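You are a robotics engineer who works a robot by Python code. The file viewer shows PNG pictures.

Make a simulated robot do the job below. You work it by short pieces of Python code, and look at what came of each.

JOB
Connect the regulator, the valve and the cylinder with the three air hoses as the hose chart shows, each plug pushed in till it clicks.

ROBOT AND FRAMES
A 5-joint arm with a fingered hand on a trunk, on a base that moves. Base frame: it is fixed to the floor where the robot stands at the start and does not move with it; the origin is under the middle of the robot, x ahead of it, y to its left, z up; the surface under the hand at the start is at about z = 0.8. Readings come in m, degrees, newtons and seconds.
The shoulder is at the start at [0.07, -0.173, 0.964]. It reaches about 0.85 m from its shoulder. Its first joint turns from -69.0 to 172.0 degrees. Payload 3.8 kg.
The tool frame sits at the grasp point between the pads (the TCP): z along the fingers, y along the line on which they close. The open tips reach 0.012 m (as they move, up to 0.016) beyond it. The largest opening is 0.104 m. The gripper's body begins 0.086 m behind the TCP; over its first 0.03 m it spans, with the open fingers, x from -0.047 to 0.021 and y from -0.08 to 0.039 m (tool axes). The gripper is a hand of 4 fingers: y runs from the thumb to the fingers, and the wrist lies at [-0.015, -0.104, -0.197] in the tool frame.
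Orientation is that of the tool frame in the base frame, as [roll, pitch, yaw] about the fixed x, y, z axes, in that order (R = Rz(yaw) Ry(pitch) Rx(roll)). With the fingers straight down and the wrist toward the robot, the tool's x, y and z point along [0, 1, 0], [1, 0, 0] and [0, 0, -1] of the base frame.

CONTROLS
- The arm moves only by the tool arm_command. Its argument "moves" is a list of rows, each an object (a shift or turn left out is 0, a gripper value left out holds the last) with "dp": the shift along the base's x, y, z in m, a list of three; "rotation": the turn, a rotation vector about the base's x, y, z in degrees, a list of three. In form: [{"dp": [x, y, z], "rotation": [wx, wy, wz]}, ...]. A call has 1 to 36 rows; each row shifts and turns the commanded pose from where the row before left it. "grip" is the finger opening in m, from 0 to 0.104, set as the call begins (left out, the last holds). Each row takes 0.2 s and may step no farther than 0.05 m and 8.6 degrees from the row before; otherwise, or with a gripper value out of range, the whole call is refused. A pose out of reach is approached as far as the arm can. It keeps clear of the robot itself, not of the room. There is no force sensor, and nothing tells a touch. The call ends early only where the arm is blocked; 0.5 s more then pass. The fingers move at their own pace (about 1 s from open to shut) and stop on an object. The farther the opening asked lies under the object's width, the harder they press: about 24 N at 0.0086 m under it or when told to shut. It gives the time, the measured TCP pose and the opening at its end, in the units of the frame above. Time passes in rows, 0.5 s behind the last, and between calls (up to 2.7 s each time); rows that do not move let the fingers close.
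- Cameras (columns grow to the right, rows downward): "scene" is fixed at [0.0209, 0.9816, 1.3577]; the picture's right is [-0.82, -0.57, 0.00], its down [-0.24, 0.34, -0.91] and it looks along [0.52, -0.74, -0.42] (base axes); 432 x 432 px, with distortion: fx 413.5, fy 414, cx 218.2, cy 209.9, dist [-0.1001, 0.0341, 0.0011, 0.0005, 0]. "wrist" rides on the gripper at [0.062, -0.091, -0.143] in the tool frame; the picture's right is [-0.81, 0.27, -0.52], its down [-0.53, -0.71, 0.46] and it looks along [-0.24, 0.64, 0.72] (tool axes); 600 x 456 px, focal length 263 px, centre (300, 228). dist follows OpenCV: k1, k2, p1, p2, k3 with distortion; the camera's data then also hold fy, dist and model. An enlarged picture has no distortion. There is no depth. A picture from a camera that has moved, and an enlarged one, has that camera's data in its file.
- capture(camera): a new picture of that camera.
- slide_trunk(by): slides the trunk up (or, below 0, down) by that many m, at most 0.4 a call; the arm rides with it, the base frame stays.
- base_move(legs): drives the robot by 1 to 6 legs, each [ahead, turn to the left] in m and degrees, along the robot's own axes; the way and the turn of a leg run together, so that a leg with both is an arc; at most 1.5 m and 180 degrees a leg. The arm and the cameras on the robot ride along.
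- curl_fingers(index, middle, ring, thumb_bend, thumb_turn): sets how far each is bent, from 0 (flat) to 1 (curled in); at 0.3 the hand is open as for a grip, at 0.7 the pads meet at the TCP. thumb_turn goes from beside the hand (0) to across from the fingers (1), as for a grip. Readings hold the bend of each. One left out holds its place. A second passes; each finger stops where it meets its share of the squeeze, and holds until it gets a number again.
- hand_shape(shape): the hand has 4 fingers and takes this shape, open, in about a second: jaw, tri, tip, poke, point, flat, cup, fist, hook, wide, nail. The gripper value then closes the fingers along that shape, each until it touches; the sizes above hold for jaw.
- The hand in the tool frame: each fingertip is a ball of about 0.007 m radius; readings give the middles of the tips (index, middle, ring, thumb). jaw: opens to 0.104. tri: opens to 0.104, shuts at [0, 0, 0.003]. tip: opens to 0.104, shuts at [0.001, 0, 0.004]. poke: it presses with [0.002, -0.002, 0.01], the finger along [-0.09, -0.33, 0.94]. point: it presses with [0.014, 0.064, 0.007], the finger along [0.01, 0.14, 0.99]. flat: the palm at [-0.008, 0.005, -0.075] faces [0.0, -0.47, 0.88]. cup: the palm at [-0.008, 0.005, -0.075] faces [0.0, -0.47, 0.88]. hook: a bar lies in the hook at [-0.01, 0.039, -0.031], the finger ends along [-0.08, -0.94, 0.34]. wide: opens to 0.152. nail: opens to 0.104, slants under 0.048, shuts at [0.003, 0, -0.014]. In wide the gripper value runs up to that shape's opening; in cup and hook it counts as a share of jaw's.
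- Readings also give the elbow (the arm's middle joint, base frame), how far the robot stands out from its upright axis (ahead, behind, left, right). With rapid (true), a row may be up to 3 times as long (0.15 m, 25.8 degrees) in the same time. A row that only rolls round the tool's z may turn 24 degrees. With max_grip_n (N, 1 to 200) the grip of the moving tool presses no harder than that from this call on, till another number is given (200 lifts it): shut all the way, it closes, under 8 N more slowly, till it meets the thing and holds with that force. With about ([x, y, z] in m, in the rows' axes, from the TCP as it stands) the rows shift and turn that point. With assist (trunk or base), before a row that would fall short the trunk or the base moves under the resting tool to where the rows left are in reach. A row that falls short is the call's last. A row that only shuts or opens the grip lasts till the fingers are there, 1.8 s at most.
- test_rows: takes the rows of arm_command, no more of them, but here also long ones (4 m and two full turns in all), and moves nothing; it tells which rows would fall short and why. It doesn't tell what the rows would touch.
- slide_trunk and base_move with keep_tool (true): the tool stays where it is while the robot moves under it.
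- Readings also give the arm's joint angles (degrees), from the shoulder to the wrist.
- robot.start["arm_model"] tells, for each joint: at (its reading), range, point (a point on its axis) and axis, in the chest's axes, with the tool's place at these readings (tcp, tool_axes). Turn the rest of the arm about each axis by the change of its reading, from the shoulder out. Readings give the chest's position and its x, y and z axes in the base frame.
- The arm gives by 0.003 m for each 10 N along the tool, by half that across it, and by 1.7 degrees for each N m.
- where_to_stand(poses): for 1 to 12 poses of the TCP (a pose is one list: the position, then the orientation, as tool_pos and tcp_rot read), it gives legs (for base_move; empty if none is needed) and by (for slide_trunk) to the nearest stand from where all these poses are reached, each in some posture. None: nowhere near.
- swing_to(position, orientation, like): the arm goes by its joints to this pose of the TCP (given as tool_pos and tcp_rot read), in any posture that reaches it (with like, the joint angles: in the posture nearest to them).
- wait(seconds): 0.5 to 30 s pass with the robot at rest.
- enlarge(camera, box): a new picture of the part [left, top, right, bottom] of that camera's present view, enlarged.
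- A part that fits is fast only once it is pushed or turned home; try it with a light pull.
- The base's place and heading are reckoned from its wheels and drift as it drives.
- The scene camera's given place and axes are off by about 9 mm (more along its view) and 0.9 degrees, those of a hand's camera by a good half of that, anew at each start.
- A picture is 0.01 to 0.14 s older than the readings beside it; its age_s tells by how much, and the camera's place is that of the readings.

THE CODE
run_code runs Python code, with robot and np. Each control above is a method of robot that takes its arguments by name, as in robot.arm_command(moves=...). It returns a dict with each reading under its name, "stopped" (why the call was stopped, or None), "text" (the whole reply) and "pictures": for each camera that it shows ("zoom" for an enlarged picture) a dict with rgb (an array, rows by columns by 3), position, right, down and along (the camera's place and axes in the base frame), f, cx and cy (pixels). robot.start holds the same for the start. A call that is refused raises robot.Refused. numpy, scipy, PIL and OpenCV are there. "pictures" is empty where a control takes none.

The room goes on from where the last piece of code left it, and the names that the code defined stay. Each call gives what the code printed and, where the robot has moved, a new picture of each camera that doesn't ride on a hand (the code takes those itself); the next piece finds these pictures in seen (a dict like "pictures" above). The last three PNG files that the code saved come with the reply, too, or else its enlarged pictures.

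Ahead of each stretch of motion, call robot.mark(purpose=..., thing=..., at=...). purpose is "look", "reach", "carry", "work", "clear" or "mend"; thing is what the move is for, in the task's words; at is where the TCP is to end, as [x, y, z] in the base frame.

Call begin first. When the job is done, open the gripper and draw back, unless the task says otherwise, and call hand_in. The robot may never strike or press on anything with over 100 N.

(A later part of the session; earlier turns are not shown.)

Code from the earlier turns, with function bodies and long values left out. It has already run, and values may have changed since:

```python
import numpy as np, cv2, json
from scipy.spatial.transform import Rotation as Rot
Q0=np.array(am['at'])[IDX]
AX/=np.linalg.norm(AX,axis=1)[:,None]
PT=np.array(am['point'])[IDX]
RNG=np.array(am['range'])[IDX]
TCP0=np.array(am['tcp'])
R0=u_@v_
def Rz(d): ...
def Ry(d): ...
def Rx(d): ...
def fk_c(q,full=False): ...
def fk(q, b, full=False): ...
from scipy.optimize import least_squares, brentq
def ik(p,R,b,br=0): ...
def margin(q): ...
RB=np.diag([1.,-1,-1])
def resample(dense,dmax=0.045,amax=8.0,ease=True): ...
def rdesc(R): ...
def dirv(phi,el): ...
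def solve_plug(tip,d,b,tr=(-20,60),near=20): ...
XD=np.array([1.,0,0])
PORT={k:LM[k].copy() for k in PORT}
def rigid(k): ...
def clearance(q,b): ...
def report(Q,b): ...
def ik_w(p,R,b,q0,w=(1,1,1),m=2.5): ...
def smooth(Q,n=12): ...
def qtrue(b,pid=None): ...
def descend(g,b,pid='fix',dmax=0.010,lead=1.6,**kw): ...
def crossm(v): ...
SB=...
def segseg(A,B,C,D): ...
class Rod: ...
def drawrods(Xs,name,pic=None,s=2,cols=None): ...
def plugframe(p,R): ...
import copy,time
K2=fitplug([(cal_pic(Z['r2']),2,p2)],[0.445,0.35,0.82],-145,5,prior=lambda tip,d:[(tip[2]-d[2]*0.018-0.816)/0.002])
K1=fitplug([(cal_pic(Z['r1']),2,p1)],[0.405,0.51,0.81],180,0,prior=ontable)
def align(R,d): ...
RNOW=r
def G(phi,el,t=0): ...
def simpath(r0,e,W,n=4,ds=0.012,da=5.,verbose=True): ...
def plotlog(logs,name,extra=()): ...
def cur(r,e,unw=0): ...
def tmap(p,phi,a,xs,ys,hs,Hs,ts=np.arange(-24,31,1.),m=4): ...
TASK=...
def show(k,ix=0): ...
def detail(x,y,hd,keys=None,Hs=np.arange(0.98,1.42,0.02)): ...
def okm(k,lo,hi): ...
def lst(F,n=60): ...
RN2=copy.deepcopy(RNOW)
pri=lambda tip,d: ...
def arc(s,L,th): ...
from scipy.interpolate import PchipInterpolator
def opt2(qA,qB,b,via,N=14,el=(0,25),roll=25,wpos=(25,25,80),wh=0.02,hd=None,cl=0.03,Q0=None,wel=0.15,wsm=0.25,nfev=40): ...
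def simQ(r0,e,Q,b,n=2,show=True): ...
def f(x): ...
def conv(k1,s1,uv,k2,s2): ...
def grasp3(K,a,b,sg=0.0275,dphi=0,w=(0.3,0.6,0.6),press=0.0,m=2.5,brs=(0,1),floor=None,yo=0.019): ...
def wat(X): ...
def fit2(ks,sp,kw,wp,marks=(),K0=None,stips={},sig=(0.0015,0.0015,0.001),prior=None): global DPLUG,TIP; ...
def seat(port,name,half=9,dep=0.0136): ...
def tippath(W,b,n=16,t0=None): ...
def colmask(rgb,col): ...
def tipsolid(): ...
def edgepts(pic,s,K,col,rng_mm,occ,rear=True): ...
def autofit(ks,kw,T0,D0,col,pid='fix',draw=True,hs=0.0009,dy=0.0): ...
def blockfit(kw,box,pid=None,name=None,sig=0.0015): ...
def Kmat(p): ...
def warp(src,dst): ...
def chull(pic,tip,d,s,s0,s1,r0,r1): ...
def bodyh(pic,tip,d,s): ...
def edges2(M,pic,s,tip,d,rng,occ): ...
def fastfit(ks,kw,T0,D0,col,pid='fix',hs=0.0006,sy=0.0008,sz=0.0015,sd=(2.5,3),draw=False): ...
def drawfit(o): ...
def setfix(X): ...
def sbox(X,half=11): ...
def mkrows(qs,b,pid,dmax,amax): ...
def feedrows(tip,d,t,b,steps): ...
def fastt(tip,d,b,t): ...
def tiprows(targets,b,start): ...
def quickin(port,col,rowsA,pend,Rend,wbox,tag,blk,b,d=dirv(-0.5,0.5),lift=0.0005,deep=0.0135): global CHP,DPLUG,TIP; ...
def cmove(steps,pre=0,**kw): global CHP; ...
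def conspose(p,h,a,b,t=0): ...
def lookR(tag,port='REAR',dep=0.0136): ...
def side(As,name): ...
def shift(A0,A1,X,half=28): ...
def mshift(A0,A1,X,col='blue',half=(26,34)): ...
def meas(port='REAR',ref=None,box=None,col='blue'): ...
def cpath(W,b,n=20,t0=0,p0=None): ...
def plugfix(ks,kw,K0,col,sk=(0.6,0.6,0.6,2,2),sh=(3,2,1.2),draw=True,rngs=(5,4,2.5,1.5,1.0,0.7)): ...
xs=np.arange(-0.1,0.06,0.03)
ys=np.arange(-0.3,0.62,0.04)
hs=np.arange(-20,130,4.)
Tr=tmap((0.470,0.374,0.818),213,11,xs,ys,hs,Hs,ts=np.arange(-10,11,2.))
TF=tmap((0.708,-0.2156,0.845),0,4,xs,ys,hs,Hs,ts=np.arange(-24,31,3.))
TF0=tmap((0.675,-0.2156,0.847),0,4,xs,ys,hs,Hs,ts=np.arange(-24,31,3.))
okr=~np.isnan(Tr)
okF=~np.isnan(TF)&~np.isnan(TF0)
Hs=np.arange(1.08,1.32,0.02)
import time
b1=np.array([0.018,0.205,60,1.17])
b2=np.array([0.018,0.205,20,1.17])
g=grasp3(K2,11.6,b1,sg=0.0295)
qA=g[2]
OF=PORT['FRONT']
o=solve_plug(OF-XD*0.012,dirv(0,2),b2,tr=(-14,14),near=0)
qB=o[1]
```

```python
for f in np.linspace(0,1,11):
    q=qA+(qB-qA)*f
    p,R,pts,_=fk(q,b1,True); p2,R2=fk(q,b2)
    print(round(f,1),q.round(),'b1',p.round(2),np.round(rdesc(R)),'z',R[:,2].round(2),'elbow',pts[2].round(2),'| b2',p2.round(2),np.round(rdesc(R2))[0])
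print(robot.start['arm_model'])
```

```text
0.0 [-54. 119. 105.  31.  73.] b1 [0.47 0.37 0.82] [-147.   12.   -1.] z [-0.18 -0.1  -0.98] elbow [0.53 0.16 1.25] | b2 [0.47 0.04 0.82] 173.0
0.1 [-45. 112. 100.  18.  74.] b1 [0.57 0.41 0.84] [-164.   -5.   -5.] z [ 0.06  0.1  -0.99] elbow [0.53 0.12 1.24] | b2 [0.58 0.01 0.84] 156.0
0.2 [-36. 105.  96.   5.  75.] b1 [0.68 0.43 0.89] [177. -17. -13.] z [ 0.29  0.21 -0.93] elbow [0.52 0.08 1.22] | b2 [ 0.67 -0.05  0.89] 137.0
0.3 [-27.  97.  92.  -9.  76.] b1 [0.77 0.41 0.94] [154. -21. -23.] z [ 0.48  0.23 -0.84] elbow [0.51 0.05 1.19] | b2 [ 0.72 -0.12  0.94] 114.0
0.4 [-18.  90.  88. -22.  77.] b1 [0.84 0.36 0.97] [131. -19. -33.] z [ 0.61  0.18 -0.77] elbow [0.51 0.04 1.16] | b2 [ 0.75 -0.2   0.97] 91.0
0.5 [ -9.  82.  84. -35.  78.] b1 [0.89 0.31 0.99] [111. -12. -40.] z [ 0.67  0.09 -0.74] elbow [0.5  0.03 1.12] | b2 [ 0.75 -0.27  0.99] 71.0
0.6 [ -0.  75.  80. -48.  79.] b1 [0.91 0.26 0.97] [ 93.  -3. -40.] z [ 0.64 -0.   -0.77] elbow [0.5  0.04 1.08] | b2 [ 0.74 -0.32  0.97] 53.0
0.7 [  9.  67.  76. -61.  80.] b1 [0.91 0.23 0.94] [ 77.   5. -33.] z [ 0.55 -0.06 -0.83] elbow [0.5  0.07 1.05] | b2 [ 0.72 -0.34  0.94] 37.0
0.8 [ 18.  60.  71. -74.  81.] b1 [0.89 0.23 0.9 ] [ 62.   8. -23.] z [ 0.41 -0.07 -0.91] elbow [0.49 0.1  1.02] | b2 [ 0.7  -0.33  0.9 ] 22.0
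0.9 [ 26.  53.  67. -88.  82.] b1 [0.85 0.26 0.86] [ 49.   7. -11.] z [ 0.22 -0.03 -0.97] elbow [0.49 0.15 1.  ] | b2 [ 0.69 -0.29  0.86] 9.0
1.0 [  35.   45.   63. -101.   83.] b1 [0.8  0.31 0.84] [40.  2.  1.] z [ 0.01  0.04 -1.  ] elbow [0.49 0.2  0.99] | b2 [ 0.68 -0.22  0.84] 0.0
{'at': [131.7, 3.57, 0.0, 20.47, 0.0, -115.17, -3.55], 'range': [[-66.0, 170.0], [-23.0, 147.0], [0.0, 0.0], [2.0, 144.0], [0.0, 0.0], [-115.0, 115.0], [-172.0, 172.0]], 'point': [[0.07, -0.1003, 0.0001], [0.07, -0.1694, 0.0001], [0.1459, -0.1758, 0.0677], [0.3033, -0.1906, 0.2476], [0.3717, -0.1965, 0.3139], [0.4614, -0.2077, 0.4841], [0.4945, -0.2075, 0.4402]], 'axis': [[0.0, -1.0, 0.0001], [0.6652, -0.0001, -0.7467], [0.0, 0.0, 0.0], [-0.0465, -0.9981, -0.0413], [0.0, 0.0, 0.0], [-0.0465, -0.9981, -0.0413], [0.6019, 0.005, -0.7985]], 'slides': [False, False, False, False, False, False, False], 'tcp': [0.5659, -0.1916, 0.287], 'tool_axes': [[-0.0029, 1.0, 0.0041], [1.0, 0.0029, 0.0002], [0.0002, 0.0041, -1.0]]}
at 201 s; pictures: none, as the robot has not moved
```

```python
def fkv(Q):
    n=len(Q); R=np.tile(np.eye(3),(n,1,1)); t=np.zeros((n,3)); pts=[]
    for i in range(5):
        pts.append(R@PT[i]+t); Ri=Rot.from_rotvec(np.radians(Q[:,i]-Q0[i])[:,None]*(np.array(AX[i])/np.linalg.norm(AX[i]))).as_matrix(); t=t+np.einsum('nij,nj->ni',R,PT[i]-Ri@PT[i]); R=R@Ri
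    return R@TCP0+t,R@R0,pts
rng_=np.random.default_rng(0); lo,hi=RNG[:,0]+4,RNG[:,1]-4; lo[2]=22
QS=lo+(hi-lo)*rng_.random((3000000,5)); PS,RS,_=fkv(QS)
rr=np.hypot(PS[:,0],PS[:,1]); an=np.degrees(np.arctan2(PS[:,1],PS[:,0])); hh=(np.degrees(np.arctan2(RS[:,1,0],RS[:,0,0]))-an+90)%360-90; ee=np.degrees(np.arcsin(RS[:,2,0]))
rl=np.degrees(np.arctan2(-RS[:,2,1],-RS[:,2,2]))
m=(an>-75)&(an<10)&(np.abs(rl)<35)&(ee>5)&(ee<65)
print('rel heading at pick',213-np.degrees(np.arctan2(0.3736-0.205,0.47-0.018)),'at FRONT',-np.degrees(np.arctan2(-0.2157-0.205,0.68-0.018)))
for z in (-0.3,-0.2,-0.1,0,0.1):
  for r0 in (0.45,0.55,0.65):
    s=''
    for h in range(200,10,-20):
        k=m&(abs(PS[:,2]-z)<0.025)&(abs(rr-r0)<0.03)&(abs(hh-h)<6)
        s+='   ------ ' if k.sum()<1 else '  %2d-%2d/%-2d'%(ee[k].min(),ee[k].max(),min(99,np.abs(rl[k]).min()))
    print('z%5.2f r%.2f'%(z+1.17,r0),s)
print(' '*12,''.join('%10d'%h for h in range(200,10,-20)))
```

```text
rel heading at pick 192.54403949896306 at FRONT 32.43589680880872
z 0.87 r0.45    6-59/0    8-63/0    6-64/0    6-61/0    8-62/0    7-61/1   18-64/1   26-61/1   34-63/13  43-63/29
z 0.87 r0.55    5-61/0    7-60/0    7-64/0    5-62/2    6-61/0    5-62/0    6-64/0   16-64/0   24-64/0   26-60/5 
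z 0.87 r0.65    5-27/1    7-43/0    5-63/0    5-62/0    5-60/0    5-63/1    5-60/0    5-63/0   10-62/0   27-64/0 
z 0.97 r0.45    5-64/0    5-64/0    8-61/0    8-64/0   21-62/2   38-53/6   54-55/19   ------    ------    ------ 
z 0.97 r0.55    5-60/1    6-60/0    9-59/1    5-61/1    5-63/0    5-62/0   24-62/0   36-61/0   43-64/8   42-60/32
z 0.97 r0.65    5-35/0    5-53/0    6-61/0    6-62/0    6-59/1    5-64/0    5-64/0   15-64/1   14-62/0   35-64/6 
z 1.07 r0.45    6-62/0    9-62/0    6-58/4   12-51/1   23-61/2   58-58/1    ------    ------    ------    ------ 
z 1.07 r0.55    6-55/0   18-57/0    7-64/2    5-64/0    7-63/1   11-62/6   33-64/8   47-59/0   52-62/9    ------ 
z 1.07 r0.65    6-42/2    7-54/0    5-63/0    5-62/0    5-62/1    5-64/2   18-64/1   27-64/3   46-64/1   44-64/15
z 1.17 r0.45    6-62/0    6-62/0   15-56/1   13-61/2   28-44/10   ------   44-62/16  51-51/34   ------    ------ 
z 1.17 r0.55    5-62/0    5-63/0    8-59/2    9-61/0   10-56/0   37-42/33  51-59/4   51-60/27   ------    ------ 
z 1.17 r0.65    5-34/2    5-45/1    8-56/0    9-63/2   15-50/0   13-21/21  16-63/1   11-64/1   49-63/1   52-59/29
z 1.27 r0.45    7-59/0    7-63/0    7-61/1   14-48/3   62-63/16  44-55/1   55-64/15  62-62/29   ------    ------ 
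z 1.27 r0.55    5-53/6    5-58/1    7-60/0   16-53/0    ------   45-61/12  52-64/5    ------    ------    ------ 
z 1.27 r0.65    9- 9/18   6-64/1    6-64/0    8-57/0   25-31/2    8-62/2    6-64/0   16-64/0   21-53/15   ------ 
                    200       180       160       140       120       100        80        60        40        20
at 201 s; pictures: none, as the robot has not moved
```

```python
def rdesc2(R): return np.degrees(np.arctan2(R[1,0],R[0,0])),np.degrees(np.arcsin(R[2,0])),np.degrees(np.arctan2(-R[2,1],-R[2,2]))
def opt3(qA,qB,b1,b2,via1,via2,N1=8,N2=8,el=(18,60),roll=30,wpos=(15,15,25),cl=0.04,Q0=None,wsm=0.2,wel=0.15,wrot=0.25,nfev=60,elend=None):
    pA=fk(qA,b1)[0]; pB=fk(qB,b2)[0]; N=N1+N2-1
    t1=PchipInterpolator(np.linspace(0,1,len(via1)+1),np.array([pA]+list(via1)))(np.arange(1,N1+1)/N1)
    M2=Rz(b2[2]-b1[2])@(t1[-1]-[b1[0],b1[1],0])+[b1[0],b1[1],b2[3]-b1[3]]
    t2=PchipInterpolator(np.linspace(0,1,len(via2)+2),np.array([M2]+list(via2)+[pB]))(np.arange(1,N2)/N2)
    tgt=np.vstack([t1,t2]); bs=[b1]*N1+[b2]*(N2-1); u=np.arange(1,N+1)/(N+1)
    def loc(i,q):
        p,R=fk(q,bs[i]); h,e,t=rdesc2(R); w=1+3*max(0,1-6*min(u[i],1-u[i])); lo_=min(el[0],12+60*u[i],2+70*(1-u[i])); hi_=min(el[1],14+200*u[i],2+170*(1-u[i]))
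        return np.r_[(p-tgt[i])*wpos*w,max(0,lo_-e,e-hi_)*wel,max(0,abs(t)-min(roll,200*min(u[i],1-u[i])))*wel,np.maximum(0,cl*min(1,5*min(u[i],1-u[i]))-clearance(q,bs[i]))*300]
    D2=np.diff(np.eye(N+2),2,axis=0)*wsm; D2[N1-1]*=0.2; D1=np.diff(np.eye(N+2),axis=0)*0.03; DD=np.vstack([D2,D1]); JD=np.kron(DD[:,1:-1],np.eye(5))
    def rot(qa,qb):
        (p0,Ra),(p1,Rb)=fk_c(qa),fk_c(qb); return np.r_[np.degrees(Rot.from_matrix(Rb@Ra.T).as_rotvec())*wrot,(p1-p0)*wrot*120]
    def f(x):
        Q=np.vstack([qA,x.reshape(N,5),qB]); return np.concatenate([(DD@Q).ravel()]+[loc(i,Q[i+1]) for i in range(N)]+[rot(Q[i],Q[i+1]) for i in range(N+1)])
    def jac(x):
        from scipy.linalg import block_diag
        Q=np.vstack([qA,x.reshape(N,5),qB]); B=[]; JR=np.zeros((6*(N+1),5*N))
        for i in range(N):
            q=Q[i+1]; r0=loc(i,q); B.append(np.array([(loc(i,q+1e-3*e)-r0)/1e-3 for e in np.eye(5)]).T)
            a0=rot(Q[i],q); c0=rot(q,Q[i+2])
            JR[6*i:6*i+6,5*i:5*i+5]=np.array([(rot(Q[i],q+1e-3*e)-a0)/1e-3 for e in np.eye(5)]).T; JR[6*i+6:6*i+12,5*i:5*i+5]=np.array([(rot(q+1e-3*e,Q[i+2])-c0)/1e-3 for e in np.eye(5)]).T
        return np.vstack([JD,block_diag(*B),JR])
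    lo,hi=np.tile(RNG[:,0]+4,N),np.tile(RNG[:,1]-4,N); lo[2::5]=22
    X0=qA+(qB-qA)*u[:,None] if Q0 is None else PchipInterpolator(np.linspace(0,1,len(Q0)),np.array(Q0))(u)
    sol=least_squares(f,np.clip(X0.ravel(),lo+1e-2,hi-1e-2),jac,bounds=(lo,hi),max_nfev=nfev); Q=[qA]+list(sol.x.reshape(N,5))+[qB]
    n1=len(resample([fk(q,b1) for q in smooth(Q[:N1+1],4)],0.048,8.4)); n2=len(resample([fk(q,b2) for q in smooth(Q[N1:],4)],0.048,8.4))
    print('cost',round(sol.cost,1),'rows',n1,n2); return Q[:N1+1],Q[N1:]
def rep2(Q,b):
    for q in Q:
        p,R,pts,_=fk(q,b,True); print(q.round(),p.round(3),np.round(rdesc2(R)),'elbow',pts[2].round(2),'clear',clearance(q,b).min().round(3))
t_=time.time()
Qa,Qb=opt3(qA,qB,b1,b2,[(0.45,0.365,0.89),(0.48,0.34,1.03),(0.57,0.30,1.12)],[(0.58,-0.16,1.04),(0.64,-0.21,0.91)])
rep2(Qa,b1); print(); rep2(Qb,b2); print(time.time()-t_)
```

```text
cost 124.6 rows 15 11
[-54. 119. 105.  31.  73.] [0.47  0.374 0.818] [-147.   12.   -1.] elbow [0.53 0.16 1.25] clear 0.003
[-48. 112. 112.  20.  82.] [0.455 0.398 0.833] [-161.   12.   -5.] elbow [0.53 0.12 1.23] clear 0.017
[-41. 106. 119.   6.  91.] [0.45  0.429 0.857] [-174.   13.  -11.] elbow [0.52 0.09 1.22] clear 0.039
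[-35. 101. 126.  -9.  98.] [0.457 0.458 0.888] [173.  13. -16.] elbow [0.52 0.07 1.2 ] clear 0.068
[-29.  97. 132. -25. 103.] [0.474 0.478 0.924] [161.  14. -22.] elbow [0.51 0.05 1.19] clear 0.103
[-24.  93. 137. -42. 107.] [0.501 0.483 0.96 ] [149.  15. -28.] elbow [0.51 0.04 1.18] clear 0.137
[-20.  90. 139. -57. 109.] [0.536 0.474 0.99 ] [137.  16. -33.] elbow [0.51 0.04 1.16] clear 0.137
[-15.  86. 140. -70. 109.] [0.576 0.453 1.01 ] [124.  17. -36.] elbow [0.5  0.03 1.14] clear 0.123
[-11.  82. 140. -82. 108.] [0.607 0.423 1.023] [112.  18. -38.] elbow [0.5  0.03 1.12] clear 0.111

[-11.  82. 140. -82. 108.] [ 0.609 -0.006  1.023] [ 72.  18. -38.] elbow [ 0.28 -0.24  1.12] clear 0.168
[ -6.  75. 137. -90. 103.] [ 0.616 -0.044  1.022] [ 62.  19. -37.] elbow [ 0.27 -0.23  1.08] clear 0.161
[ -1.  69. 132. -96.  99.] [ 0.624 -0.08   1.011] [ 51.  19. -34.] elbow [ 0.28 -0.22  1.05] clear 0.148
[   4.   64.  125. -100.   95.] [ 0.633 -0.113  0.991] [ 41.  19. -30.] elbow [ 0.28 -0.2   1.02] clear 0.126
[   9.   59.  115. -102.   92.] [ 0.644 -0.143  0.961] [ 31.  17. -24.] elbow [ 0.29 -0.18  1.  ] clear 0.098
[  14.   54.  104. -103.   89.] [ 0.656 -0.17   0.926] [ 21.  14. -18.] elbow [ 0.31 -0.16  0.98] clear 0.066
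[  20.   50.   91. -102.   87.] [ 0.665 -0.193  0.892] [ 13.  10. -11.] elbow [ 0.33 -0.14  0.98] clear 0.043
[  27.   47.   77. -102.   85.] [ 0.673 -0.209  0.863] [ 6.  6. -5.] elbow [ 0.35 -0.12  0.98] clear 0.029
[  35.   45.   63. -101.   83.] [ 0.679 -0.216  0.843] [0. 2. 1.] elbow [ 0.38 -0.1   0.99] clear 0.021
8.102580785751343
at 201 s; pictures: none, as the robot has not moved
```

```python
def simP(r0,e,poses,show=True,ds=0.012,da=5):
    r=copy.deepcopy(r0); log=[r.nodes()]; M=[]; t0,R0_=r.plug(e); ti,Ri=plugframe(*poses[0]); A=Ri.T@align(R0_,Ri[:,0])
    for p,R in poses:
        ti,Ri=plugframe(p,R); r.follow(e,[(ti,Ri@A)],ds=ds,da=da); log.append(r.nodes()); k=-1 if e else 1
        M.append((Ri.T@r.R[k]@r.moment(e))/0.009*(-1 if e else 1))
    M=np.array(M); o=1-e
    if show: print('torque x,y,z\n',M.T.round(0).astype(int)); print('sum|My|',np.abs(M[:,1]).sum().round(),'max',np.linalg.norm(M,axis=1).max().round(1),'other end',r.plug(o)[0].round(3),np.round(rdesc(r.plug(o)[1])[:2],0))
    return r,log,M
def carryposes(Qa,Qb,b1,b2):
    P=[fk(Qa[0],b1)]+resample([fk(q,b1) for q in smooth(Qa,4)],0.048,8.4)
    P+=[fk(Qa[-1],b1+(b2-b1)*f) for f in np.linspace(0,1,9)[1:]]
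    return P+resample([fk(q,b2) for q in smooth(Qb,4)],0.048,8.4)
np.set_printoptions(linewidth=200)
# blue hose as an obstacle too
t_=time.time(); r_,log,M=simP(RN2,1,carryposes(Qa,Qb,b1,b2)); plotlog(log,'a.png'); print(time.time()-t_)
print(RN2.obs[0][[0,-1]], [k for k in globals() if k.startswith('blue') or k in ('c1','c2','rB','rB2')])
```

```text
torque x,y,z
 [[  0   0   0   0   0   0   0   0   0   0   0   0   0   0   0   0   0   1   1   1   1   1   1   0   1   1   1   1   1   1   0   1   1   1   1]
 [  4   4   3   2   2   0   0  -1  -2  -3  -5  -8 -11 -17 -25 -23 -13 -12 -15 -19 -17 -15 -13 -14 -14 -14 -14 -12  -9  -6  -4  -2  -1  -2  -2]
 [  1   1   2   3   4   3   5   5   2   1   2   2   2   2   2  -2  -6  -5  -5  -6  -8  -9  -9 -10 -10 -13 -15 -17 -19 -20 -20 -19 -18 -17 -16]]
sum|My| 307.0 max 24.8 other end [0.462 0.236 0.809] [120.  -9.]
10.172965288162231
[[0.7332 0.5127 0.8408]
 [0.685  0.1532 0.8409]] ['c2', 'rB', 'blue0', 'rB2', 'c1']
at 201 s; pictures: a.png
```

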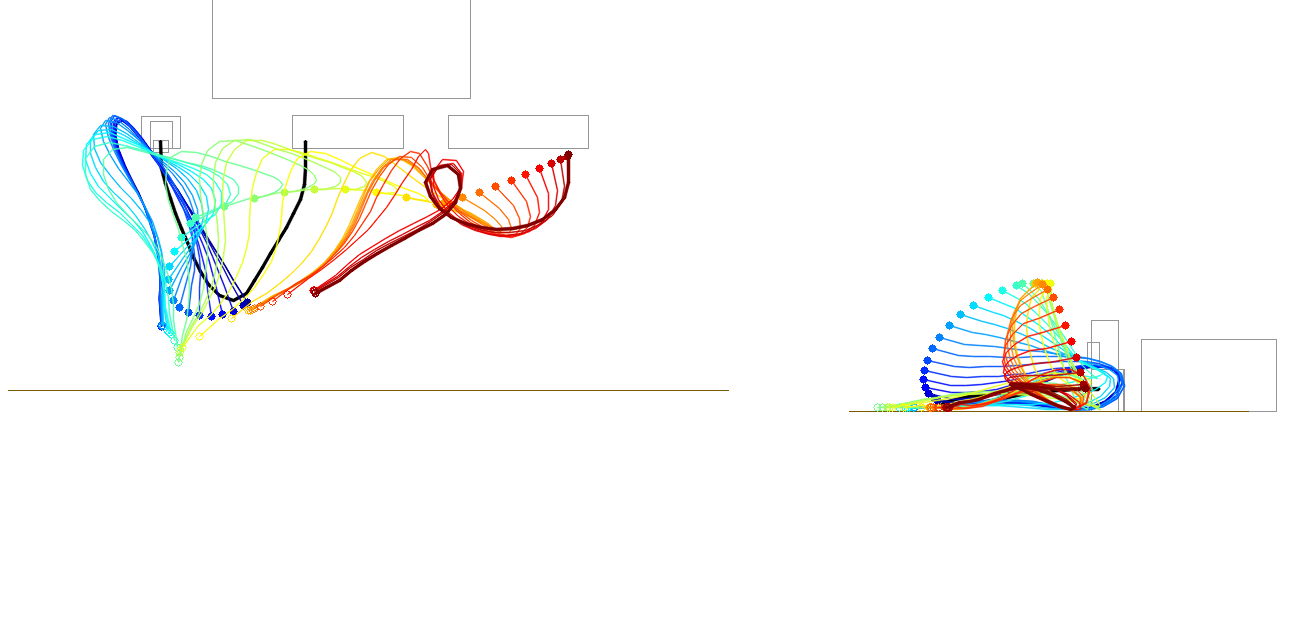

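```python
import os; print(os.cpu_count())
t_=time.time()
Qa,Qb=opt3(qA,qB,b1,b2,[(0.43,0.36,0.92),(0.44,0.36,1.10),(0.52,0.30,1.25)],[(0.56,-0.14,1.14),(0.63,-0.21,0.94)],N1=10,N2=9,wpos=(30,30,50),el=(22,60),roll=40)
rep2(Qa,b1); print(); rep2(Qb,b2)
r_,log,M=simP(RN2,1,carryposes(Qa,Qb,b1,b2)); plotlog(log,'a.png'); print(time.time()-t_)
```

```text
2
cost 236.8 rows 18 11
[-54. 119. 105.  31.  73.] [0.47  0.374 0.818] [-147.   12.   -1.] elbow [0.53 0.16 1.25] clear 0.003
[-48. 112. 109.  28.  80.] [0.45  0.387 0.837] [-155.   16.   -7.] elbow [0.53 0.12 1.23] clear 0.02
[-43. 106. 115.  20.  87.] [0.434 0.413 0.86 ] [-164.   18.  -13.] elbow [0.52 0.09 1.22] clear 0.042
[-36. 100. 123.   7.  94.] [0.428 0.449 0.892] [-174.   18.  -19.] elbow [0.52 0.06 1.2 ] clear 0.071
[-28.  94. 130. -10.  99.] [0.434 0.482 0.933] [175.  18. -25.] elbow [0.51 0.04 1.18] clear 0.111
[-20.  89. 137. -29. 101.] [0.458 0.503 0.985] [163.  18. -33.] elbow [0.51 0.03 1.15] clear 0.16
[-11.  83. 140. -46. 101.] [0.504 0.508 1.038] [150.  18. -42.] elbow [0.5  0.03 1.12] clear 0.188
[ -1.  76. 140. -62.  96.] [0.562 0.494 1.088] [137.  19. -49.] elbow [0.5  0.04 1.09] clear 0.182
[ 11.  69. 140. -79.  87.] [0.604 0.465 1.137] [123.  21. -53.] elbow [0.5  0.07 1.06] clear 0.186
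[ 25.  63. 140. -96.  77.] [0.626 0.428 1.184] [110.  23. -53.] elbow [0.51 0.11 1.04] clear 0.182
[  39.   59.  140. -111.   66.] [0.628 0.388 1.223] [100.  23. -50.] elbow [0.52 0.15 1.05] clear 0.191

[  39.   59.  140. -111.   66.] [ 0.603 -0.047  1.223] [ 60.  23. -50.] elbow [ 0.37 -0.16  1.05] clear 0.191
[  33.   65.  138. -111.   72.] [ 0.606 -0.074  1.206] [ 54.  23. -49.] elbow [ 0.34 -0.18  1.07] clear 0.204
[  27.   68.  134. -111.   79.] [ 0.615 -0.101  1.175] [ 48.  22. -45.] elbow [ 0.33 -0.2   1.07] clear 0.21
[  20.   69.  129. -111.   85.] [ 0.625 -0.129  1.131] [ 40.  21. -40.] elbow [ 0.32 -0.2   1.07] clear 0.207
[  16.   67.  122. -111.   89.] [ 0.632 -0.156  1.071] [ 31.  19. -34.] elbow [ 0.31 -0.2   1.05] clear 0.189
[  14.   63.  113. -110.   91.] [ 0.636 -0.18   1.005] [ 23.  16. -26.] elbow [ 0.31 -0.19  1.02] clear 0.134
[  15.   57.  103. -108.   91.] [ 0.642 -0.199  0.946] [ 15.  13. -19.] elbow [ 0.31 -0.17  1.  ] clear 0.089
[  19.   52.   91. -106.   89.] [ 0.652 -0.21   0.9  ] [  9.   9. -12.] elbow [ 0.32 -0.15  0.98] clear 0.059
[  27.   48.   78. -103.   86.] [ 0.666 -0.215  0.866] [ 4.  6. -6.] elbow [ 0.35 -0.12  0.98] clear 0.038
[  35.   45.   63. -101.   83.] [ 0.679 -0.216  0.843] [0. 2. 1.] elbow [ 0.38 -0.1   0.99] clear 0.021
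torque x,y,z
 [[  0   0   0   0   0   0   0  -1  -1   0   0   0   0   0   0   0   0   0   0   0   0   0   0   0   0   0   0   0   0   1   1   0   0   0  -1  -2  -3  -3]
 [  4   4   3   2   2   0  -1  -1  -2  -5  -6  -9 -11 -15 -17 -19 -15 -10  -9  -7  -7  -6  -6  -6  -7  -7  -7  -6  -6  -6  -3   0   3   5   7   7   5   3]
 [  1   1   2   3   3   3   2   0  -1   2   0   0  -2  -4  -6  -7  -9  -9  -8  -9  -9 -10 -10  -9  -9  -9  -9  -9  -8  -8  -7  -7  -7  -7  -8  -9  -9  -8]]
sum|My| 239.0 max 20.1 other end [0.531 0.134 0.809] [74.  0.]
26.514952898025513
at 201 s; pictures: a.png
```

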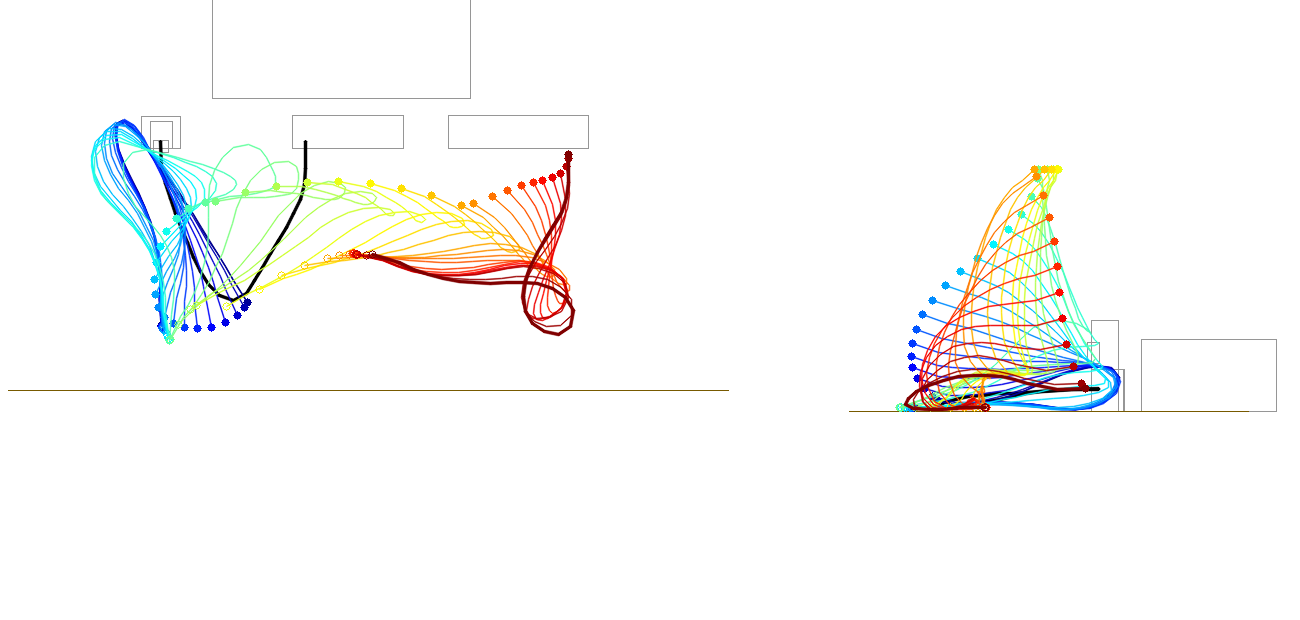

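```python
hh2=(np.degrees(np.arctan2(RS[:,1,0],RS[:,0,0]))-an)%360
m=(an>-80)&(an<30)&(np.abs(rl)<60)&(ee>-5)&(ee<70)&(rr>0.38)&(rr<0.72)&(PS[:,2]>-0.4)&(PS[:,2]<0.1)
for h in list(range(180,360,15))+[0,15,30,45]:
    k=m&(np.abs((hh2-h+180)%360-180)<4); q=QS[k]
    s=''
    for nm_,kk in (('j6>0',q[:,3]>0),('j6<0',q[:,3]<=0)):
      for nm2,k2 in (('j7>0',q[:,4]>0),('j7<0',q[:,4]<=0)):
        c=kk&k2
        if c.sum()>3:
            i=np.where(k)[0][c]; j=i[np.argmin(np.abs(rl[i])+np.abs(ee[i]-25)+200*np.abs(rr[i]-0.52))]; s+=' | %s %s n=%d q=%s el %d roll %d r %.2f z %.2f an %d'%(nm_,nm2,c.sum(),QS[j].round().astype(int),ee[j],rl[j],rr[j],PS[j,2],an[j])
    print(h,s)
```

```text
180  | j6>0 j7>0 n=1855 q=[-11 134  85  81 127] el 26 roll -1 r 0.51 z 0.04 an -36 | j6<0 j7>0 n=16 q=[-47 126 128  -1  83] el 2 roll 2 r 0.43 z -0.32 an -31 | j6<0 j7<0 n=29 q=[  44  -11   60 -110  -72] el 7 roll 30 r 0.56 z -0.40 an -7
195  | j6>0 j7>0 n=1672 q=[-36 133  90  68  98] el 24 roll 0 r 0.52 z -0.15 an -35 | j6<0 j7<0 n=32 q=[  58  -14   32 -111  -85] el 20 roll 30 r 0.55 z -0.38 an -5
210  | j6>0 j7>0 n=1374 q=[-19 139  71 108 103] el 25 roll 0 r 0.52 z 0.06 an -42 | j6<0 j7<0 n=27 q=[  65  -10   24 -105 -104] el 14 roll 28 r 0.61 z -0.36 an -9
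225  | j6>0 j7>0 n=948 q=[-61 133  79  75  62] el 23 roll -4 r 0.52 z -0.29 an -44 | j6<0 j7<0 n=23 q=[  61  -12   25 -106 -115] el 14 roll 23 r 0.59 z -0.39 an -6
240  | j6>0 j7>0 n=555 q=[-49 142  64 108  62] el 23 roll -10 r 0.56 z -0.10 an -41 | j6<0 j7<0 n=33 q=[  62  -11   24 -111 -129] el 15 roll 16 r 0.58 z -0.39 an -7
255  | j6>0 j7>0 n=230 q=[-60 143  74  97  46] el 20 roll -18 r 0.51 z -0.21 an -41 | j6<0 j7<0 n=26 q=[  61   -6   31 -108 -145] el 6 roll 22 r 0.64 z -0.38 an -11
270  | j6>0 j7>0 n=47 q=[-61 141  80 107  41] el 21 roll -35 r 0.46 z -0.19 an -44 | j6<0 j7<0 n=17 q=[  58   -3   33 -110 -162] el 4 roll 18 r 0.63 z -0.40 an -14
285  | j6<0 j7<0 n=10 q=[  24   28   84 -111 -166] el 25 roll 43 r 0.69 z -0.39 an -43
300  | j6<0 j7>0 n=33 q=[  65   12   26 -108  167] el 1 roll 20 r 0.71 z -0.35 an -26 | j6<0 j7<0 n=14 q=[ -11   28  133 -108 -162] el 22 roll 56 r 0.52 z -0.37 an -43
315  | j6<0 j7>0 n=62 q=[  -1   23  139 -111  168] el 28 roll 58 r 0.54 z -0.30 an -34 | j6<0 j7<0 n=32 q=[ -35   43  139  -99 -144] el 29 roll 55 r 0.49 z -0.39 an -54
330  | j6<0 j7>0 n=126 q=[  -6   31  122 -109  166] el 31 roll 35 r 0.56 z -0.39 an -43 | j6<0 j7<0 n=69 q=[ -60   82  133  -66 -115] el 26 roll 59 r 0.52 z -0.40 an -54
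345  | j6>0 j7<0 n=7 q=[-53 140 117   1 -80] el -3 roll 59 r 0.53 z -0.32 an -26 | j6<0 j7>0 n=320 q=[ -9  24 127 -99 148] el 29 roll 38 r 0.53 z -0.40 an -36 | j6<0 j7<0 n=145 q=[ -54   59  134 -104 -142] el 48 roll 26 r 0.52 z -0.39 an -70
0  | j6>0 j7<0 n=6 q=[ -62  131  101    1 -100] el 10 roll 56 r 0.61 z -0.37 an -35 | j6<0 j7>0 n=391 q=[  -6   21  129 -108  135] el 25 roll 31 r 0.51 z -0.39 an -35 | j6<0 j7<0 n=202 q=[ -60   74  135  -90 -144] el 43 roll 26 r 0.52 z -0.39 an -63
15  | j6>0 j7<0 n=25 q=[ -46  141  119    3 -112] el 13 roll 59 r 0.53 z -0.27 an -23 | j6<0 j7>0 n=496 q=[ -24   44  133 -110  156] el 32 roll 12 r 0.52 z -0.38 an -52 | j6<0 j7<0 n=256 q=[ -56   67  132  -98 -153] el 45 roll 13 r 0.54 z -0.40 an -67
30  | j6>0 j7<0 n=108 q=[ -46  131  114    7 -139] el 23 roll 57 r 0.54 z -0.27 an -26 | j6<0 j7>0 n=596 q=[ -14   42  134 -110  129] el 27 roll 5 r 0.53 z -0.36 an -46 | j6<0 j7<0 n=243 q=[ -58   83  139  -97 -163] el 42 roll 4 r 0.53 z -0.35 an -58
45  | j6>0 j7>0 n=12 q=[-28  56  99   2 142] el 68 roll 37 r 0.59 z -0.37 an -38 | j6>0 j7<0 n=166 q=[ -45  142  115    7 -145] el 24 roll 47 r 0.53 z -0.26 an -23 | j6<0 j7>0 n=723 q=[-28  50 133 -98 129] el 21 roll 0 r 0.52 z -0.39 an -51 | j6<0 j7<0 n=219 q=[ -59  112  138  -71 -160] el 38 roll 13 r 0.53 z -0.34 an -42
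at 201 s; pictures: none, as the robot has not moved
```

```python
QH=Qa+Qb[1:]; ims=[]
for k in (3,5,7):
    print('turn at',k); r_,log,M=simP(RN2,1,carryposes(QH[:k+1],QH[k:],b1,b2)); plotlog(log,'abc'[len(ims)]+'.png'); ims.append(1)
```

```text
turn at 3
torque x,y,z
 [[  0   0   0   0   0   0   0   1   1   3   2   0   1   0   1   0   0   1   1   1   0   0   1   0   0   1   0   0   0   1   1   0   0   0   0  -1  -2  -3  -3]
 [  4   4   3   3   2   1   1  -1  -2  -4  -6  -7  -9  -7  -7  -7  -9 -12 -15 -17 -17 -15 -14 -11  -9  -9  -8  -8  -7  -6  -6  -3   0   3   5   7   7   4   3]
 [  1   1   2   3   3   3   3   7   9  16  16  10  17  14  13  11   9   8   6   2  -2  -6  -8 -10 -10 -11 -10  -9  -9  -8  -7  -7  -7  -7  -7  -8  -9  -8  -8]]
sum|My| 258.0 max 19.0 other end [0.516 0.131 0.809] [78.  0.]
turn at 5
torque x,y,z
 [[  0   0   0   0   0   0   0   0  -1  -1   0   0   1   2   2   0   0   0   1   1   0   0   1   0   0   0   0   0   0   1   1   1   0   0   0  -1  -2  -3  -3]
 [  4   4   3   3   2   1   0  -1  -1  -2  -5  -7 -12 -16 -17 -16 -15 -15 -15 -16 -16 -14 -14 -11  -9  -9  -7  -8  -7  -6  -6  -3   0   3   5   7   7   4   2]
 [  1   1   2   3   3   3   3   1  -1  -1   2   3   9  13  11   4   3   5   6   3  -2  -5  -8 -10 -10 -11 -10  -9  -9  -8  -7  -7  -7  -7  -7  -8  -9  -8  -7]]
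sum|My| 293.0 max 21.2 other end [0.517 0.127 0.809] [77.  0.]
turn at 7
torque x,y,z
 [[  0   0   0   0   0   0   0   0  -1   0   0   0   0   0   0   0   0   0   0   0   0   1   1   1   0   0   0   0   0   1   1   0   0   0   0  -1  -2  -3  -3]
 [  4   4   3   2   2   1   0  -1  -2  -3  -5  -7 -10 -13 -14 -20 -18 -15 -12 -17 -22 -14 -13 -12 -10  -9  -8  -8  -7  -6  -6  -2   0   3   6   7   7   4   3]
 [  1   1   2   3   3   3   3   0  -1   0   0  -1  -1  -3  -4  -3  -3  -6  -8  -9  -9  -8  -7  -7  -9 -10 -10  -9  -9  -8  -7  -7  -7  -7  -7  -8  -9  -9  -8]]
sum|My| 300.0 max 23.6 other end [0.525 0.136 0.809] [76.  0.]
at 201 s; pictures: a.png, b.png, c.png
```

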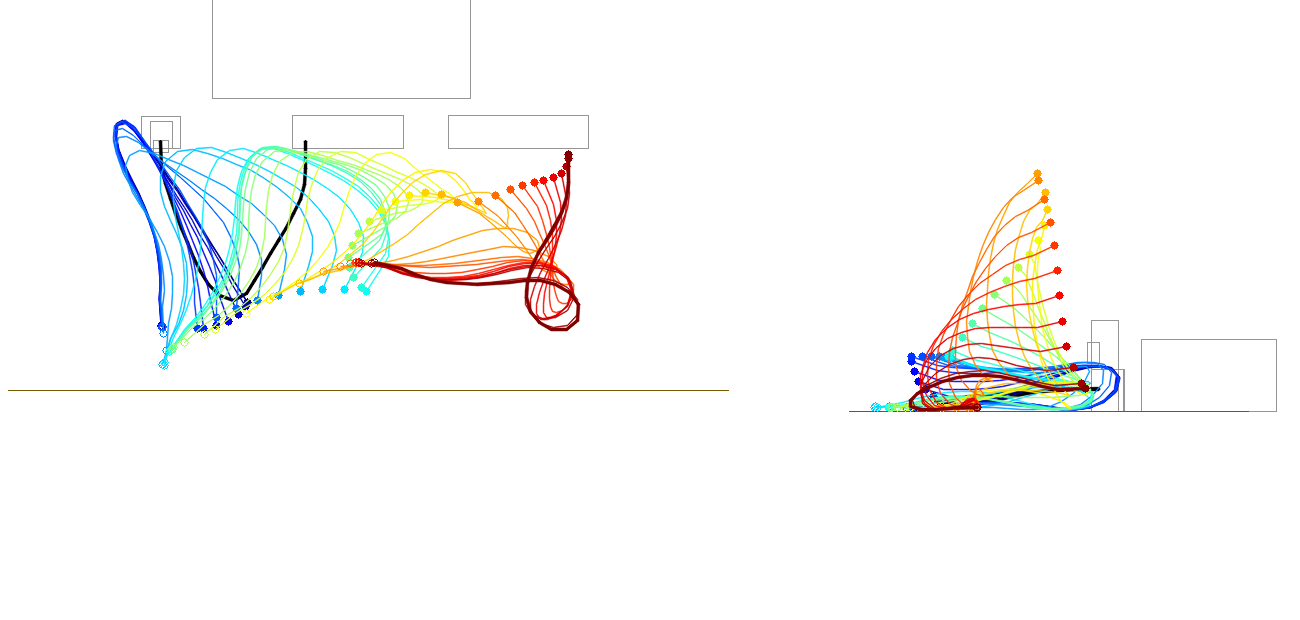

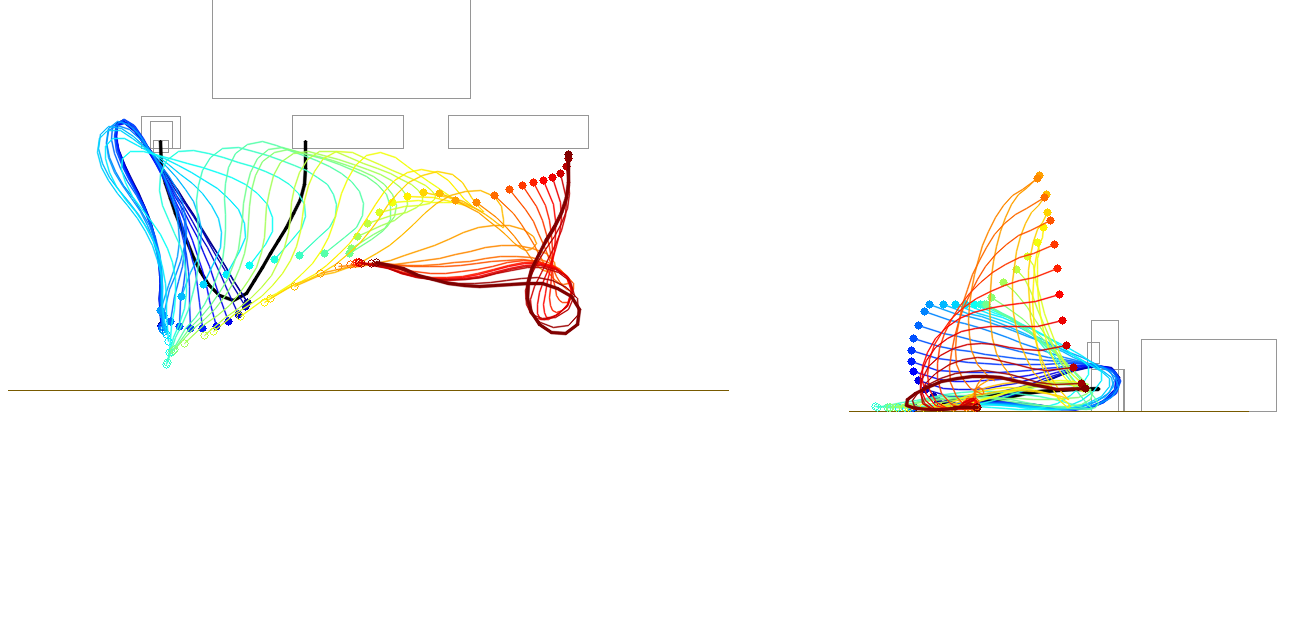

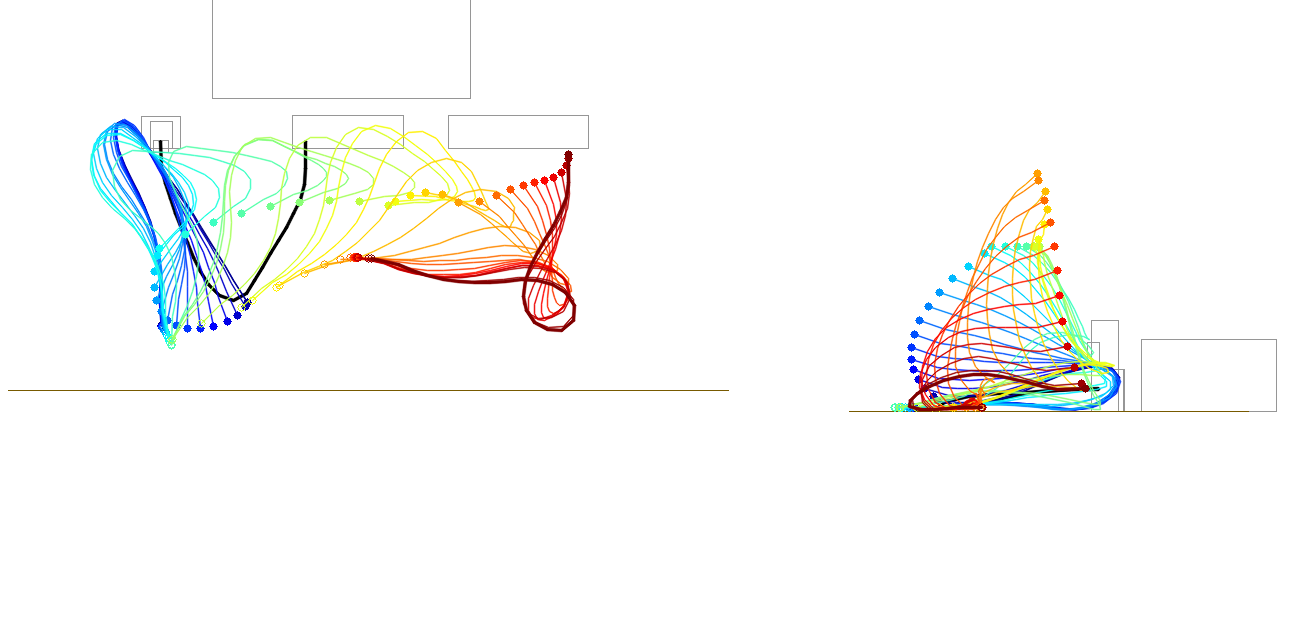

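```python
W=[cur(RN2,1,360),(0.42,0.36,0.90,213,15,0),(0.44,0.36,1.2,190,30,0),(0.50,0.2,1.25,100,35,0),(0.58,-0.05,1.2,20,30,0),(0.64,-0.2,1.0,0,15,0),(0.708,-0.2157,0.841,0,2,0)]
r_,log,M=simpath(RN2,1,W,n=6); plotlog(log,'a.png')
print(np.degrees(Rot.from_matrix(RN2.rest).as_rotvec()).round(0).T)
print(np.degrees(r_.th).round(0).T)
```

```text
[0.43 0.36 0.86] [213.  13.   0.] M [ 0. -2. -0.  2.]
[0.42 0.36 0.9 ] [213.  15.   0.] M [ 0. -1. -0.  1.]
[0.43 0.36 1.05] [202.  22.   0.] M [-0.  4. -3.  5.]
[0.44 0.36 1.2 ] [190.  30.   0.] M [ 0.  7. -1.  7.]
[0.47 0.28 1.23] [145.  32.   0.] M [-0. 10. -2. 11.]
[0.5  0.2  1.25] [100.  35.   0.] M [-0. 11. -1. 11.]
[0.54 0.08 1.23] [60. 32.  0.] M [-0. 10.  1. 10.]
[ 0.58 -0.05  1.2 ] [20. 30.  0.] M [-1.  9.  2.  9.]
[ 0.61 -0.12  1.1 ] [10. 22.  0.] M [-0.  5.  4.  6.]
[ 0.64 -0.2   1.  ] [ 0. 15.  0.] M [ 0. -0.  6.  6.]
[ 0.67 -0.21  0.92] [0. 8. 0.] M [ 0. -3.  7.  7.]
[ 0.71 -0.22  0.84] [0. 2. 0.] M [ 0. -4.  7.  8.]
max 10.9 other end [0.444 0.245 0.809] [95. -4.]
[[  0.   0.   0.   0.   0.   0.   0.   0.   0.   0.   0.   0.   0.   0.   0.   0.   0.   0.   0.   0.   0.   0.   0.   0.   0.   0.   0.]
 [  0.   0.   0.   0.   0.   0.   0.   0.   0.   0.   0.   0.   0.   0.   0.   0.   0.   0.   0.   0.   0.   0.   0.   0.   0.   0.   0.]
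 [ 10.  -7.  -6.  -6.  -6.  -5.  -5.  -1.   6.  12.  16.  22.  37.  42.  32.  11.   9.   7.   6.   5.   4.   3.   3.   2.   2.   1. -12.]]
[[  0.   0.   0.   0.   1.   1.   2.   2.   1.  -2.  -6. -10. -14. -11.  -6.  -4.  -2.  -2.  -1.  -1.  -1.  -1.  -1.  -1.  -2.  -2.   0.]
 [  0.  -0.  -1.  -1.  -2.  -3.  -4.  -5.  -7.  -8.  -9.  -8.  -1.   6.   8.   8.   7.   5.   4.   2.   0.  -1.  -3.  -5.  -6.  -8.  -5.]
 [  1.   3.   3.   3.   3.   3.   2.   2.   1.   1.  -0.   0.   3.   6.   8.   8.   7.   6.   4.   2.   1.  -1.  -3.  -4.  -6.  -7.  -4.]]
at 201 s; pictures: a.png
```

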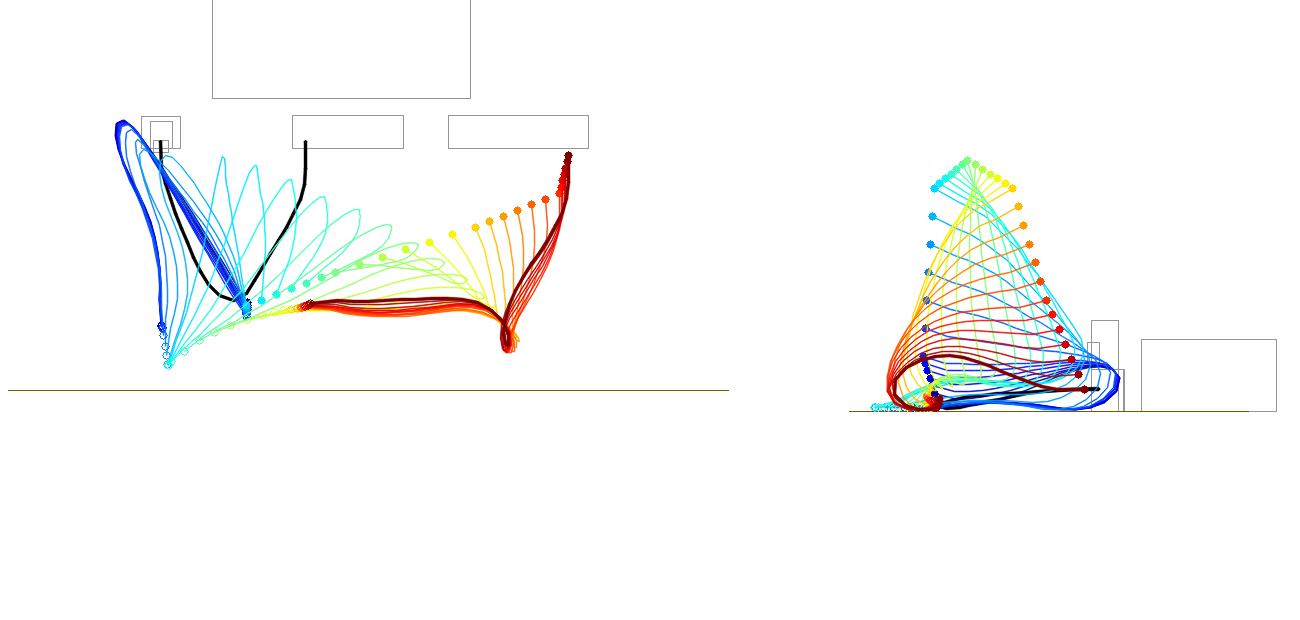

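```python
for hd in (56,60,64,68,72,76,80,84):
    for h in np.arange(1.0,1.40,0.01):
        b_=np.array([0.018,0.205,hd,h])
        try: g_=grasp3(K1,0,b_,sg=0.0295)
        except Exception as e: continue
        if abs(g_[3][2])<1.6 and g_[4]<0.3: print(hd,round(h,2),g_[2].round(),g_[3],g_[4])
r0=copy.deepcopy(RN2); r0.hold={}
W=[cur(r0,0,0),(0.41,0.51,0.90,182,15,0),(0.44,0.48,1.15,160,25,0),(0.52,0.3,1.2,100,25,0),(0.58,-0.05,1.15,40,25,0),(0.64,-0.2,0.95,5,15,0),(0.708,-0.2157,0.841,0,2,0)]; W[0][3]%=360
r_,log,M=simpath(r0,0,W,n=6); plotlog(log,'a.png')
```

```text
64 1.07 [-39. 139. 126. -12. 119.] [-178.3   -0.2    1.5] 0.01
68 1.12 [-45. 129. 125. -17. 111.] [-178.1   -0.     1.3] 0.01
[0.41 0.51 0.85] [183.   7.   0.] M [0. 0. 1. 1.]
[0.41 0.51 0.9 ] [182.  15.   0.] M [ 0. -1.  1.  1.]
[0.42 0.5  1.02] [171.  20.   0.] M [ 0. -5.  4.  6.]
[0.44 0.48 1.15] [160.  25.   0.] M [-1. -7.  4.  8.]
[0.48 0.39 1.17] [130.  25.   0.] M [-1. -8.  6. 10.]
[0.52 0.3  1.2 ] [100.  25.   0.] M [ -2. -10.   5.  11.]
[0.55 0.12 1.17] [70. 25.  0.] M [ -1. -11.   1.  11.]
[ 0.58 -0.05  1.15] [40. 25.  0.] M [ -0. -11.  -5.  12.]
[ 0.61 -0.12  1.05] [22. 20.  0.] M [ 0. -6. -6.  9.]
[ 0.64 -0.2   0.95] [ 5. 15.  0.] M [ 2.  0. -5.  5.]
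[ 0.67 -0.21  0.9 ] [2. 8. 0.] M [ 3.  4. -2.  5.]
[ 0.71 -0.22  0.84] [0. 2. 0.] M [ 3.  4. -2.  5.]
max 12.1 other end [0.395 0.331 0.809] [104.  -0.]
at 201 s; pictures: a.png
```

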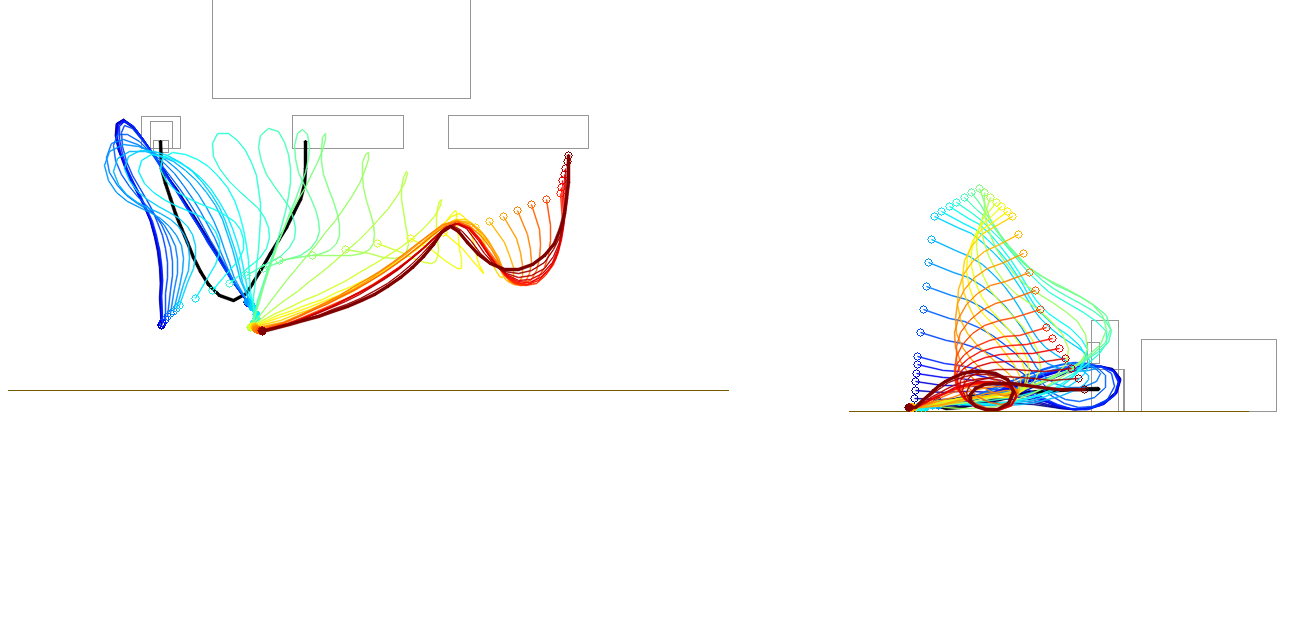

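```python
rH,log,M=simP(RN2,1,carryposes(Qa,Qb,b1,b2),show=False)
rH.follow(1,[(OF+XD*0.0138,align(rH.plug(1)[1],XD))])
def second(r0,name,W=None):
    c=cur(r0,0,0); OA=PORT['A']
    W=[c,(c[0]+0.01,c[1]+0.01,0.87,c[3]-5,5,0),(0.5*c[0]+0.34,0.5*c[1]+0.11,0.90,c[3]*0.45,8,0),(0.68,0.204,0.86,0,5,0),(0.734,0.2035,0.841,0,0,0)]
    r_,log,M=simpath(r0,0,W,n=6); plotlog(log,name); return r_
r2_=second(rH,'a.png'); drawrods([rH.nodes(),r2_.nodes()],'b.png')
```

```text
[0.53 0.13 0.84] [73.  3.  0.] M [ 0. -1.  1.  1.]
[0.54 0.14 0.87] [71.  5.  0.] M [ 0. -2.  1.  2.]
[0.57 0.15 0.88] [52.  6.  0.] M [ 1. -1.  3.  4.]
[0.6  0.17 0.9 ] [34.  8.  0.] M [ 2. -1.  6.  7.]
[0.64 0.19 0.88] [17.  6.  0.] M [ 3. -0.  8.  9.]
[0.68 0.2  0.86] [0. 5. 0.] M [ 3.  1. 11. 11.]
[0.71 0.2  0.85] [0. 2. 0.] M [ 3.  1. 10. 10.]
[0.73 0.2  0.84] [0. 0. 0.] M [ 3.  1.  9. 10.]
max 11.1 other end [ 0.735 -0.216  0.841] [-0.  0.]
at 201 s; pictures: a.png, b.png
```

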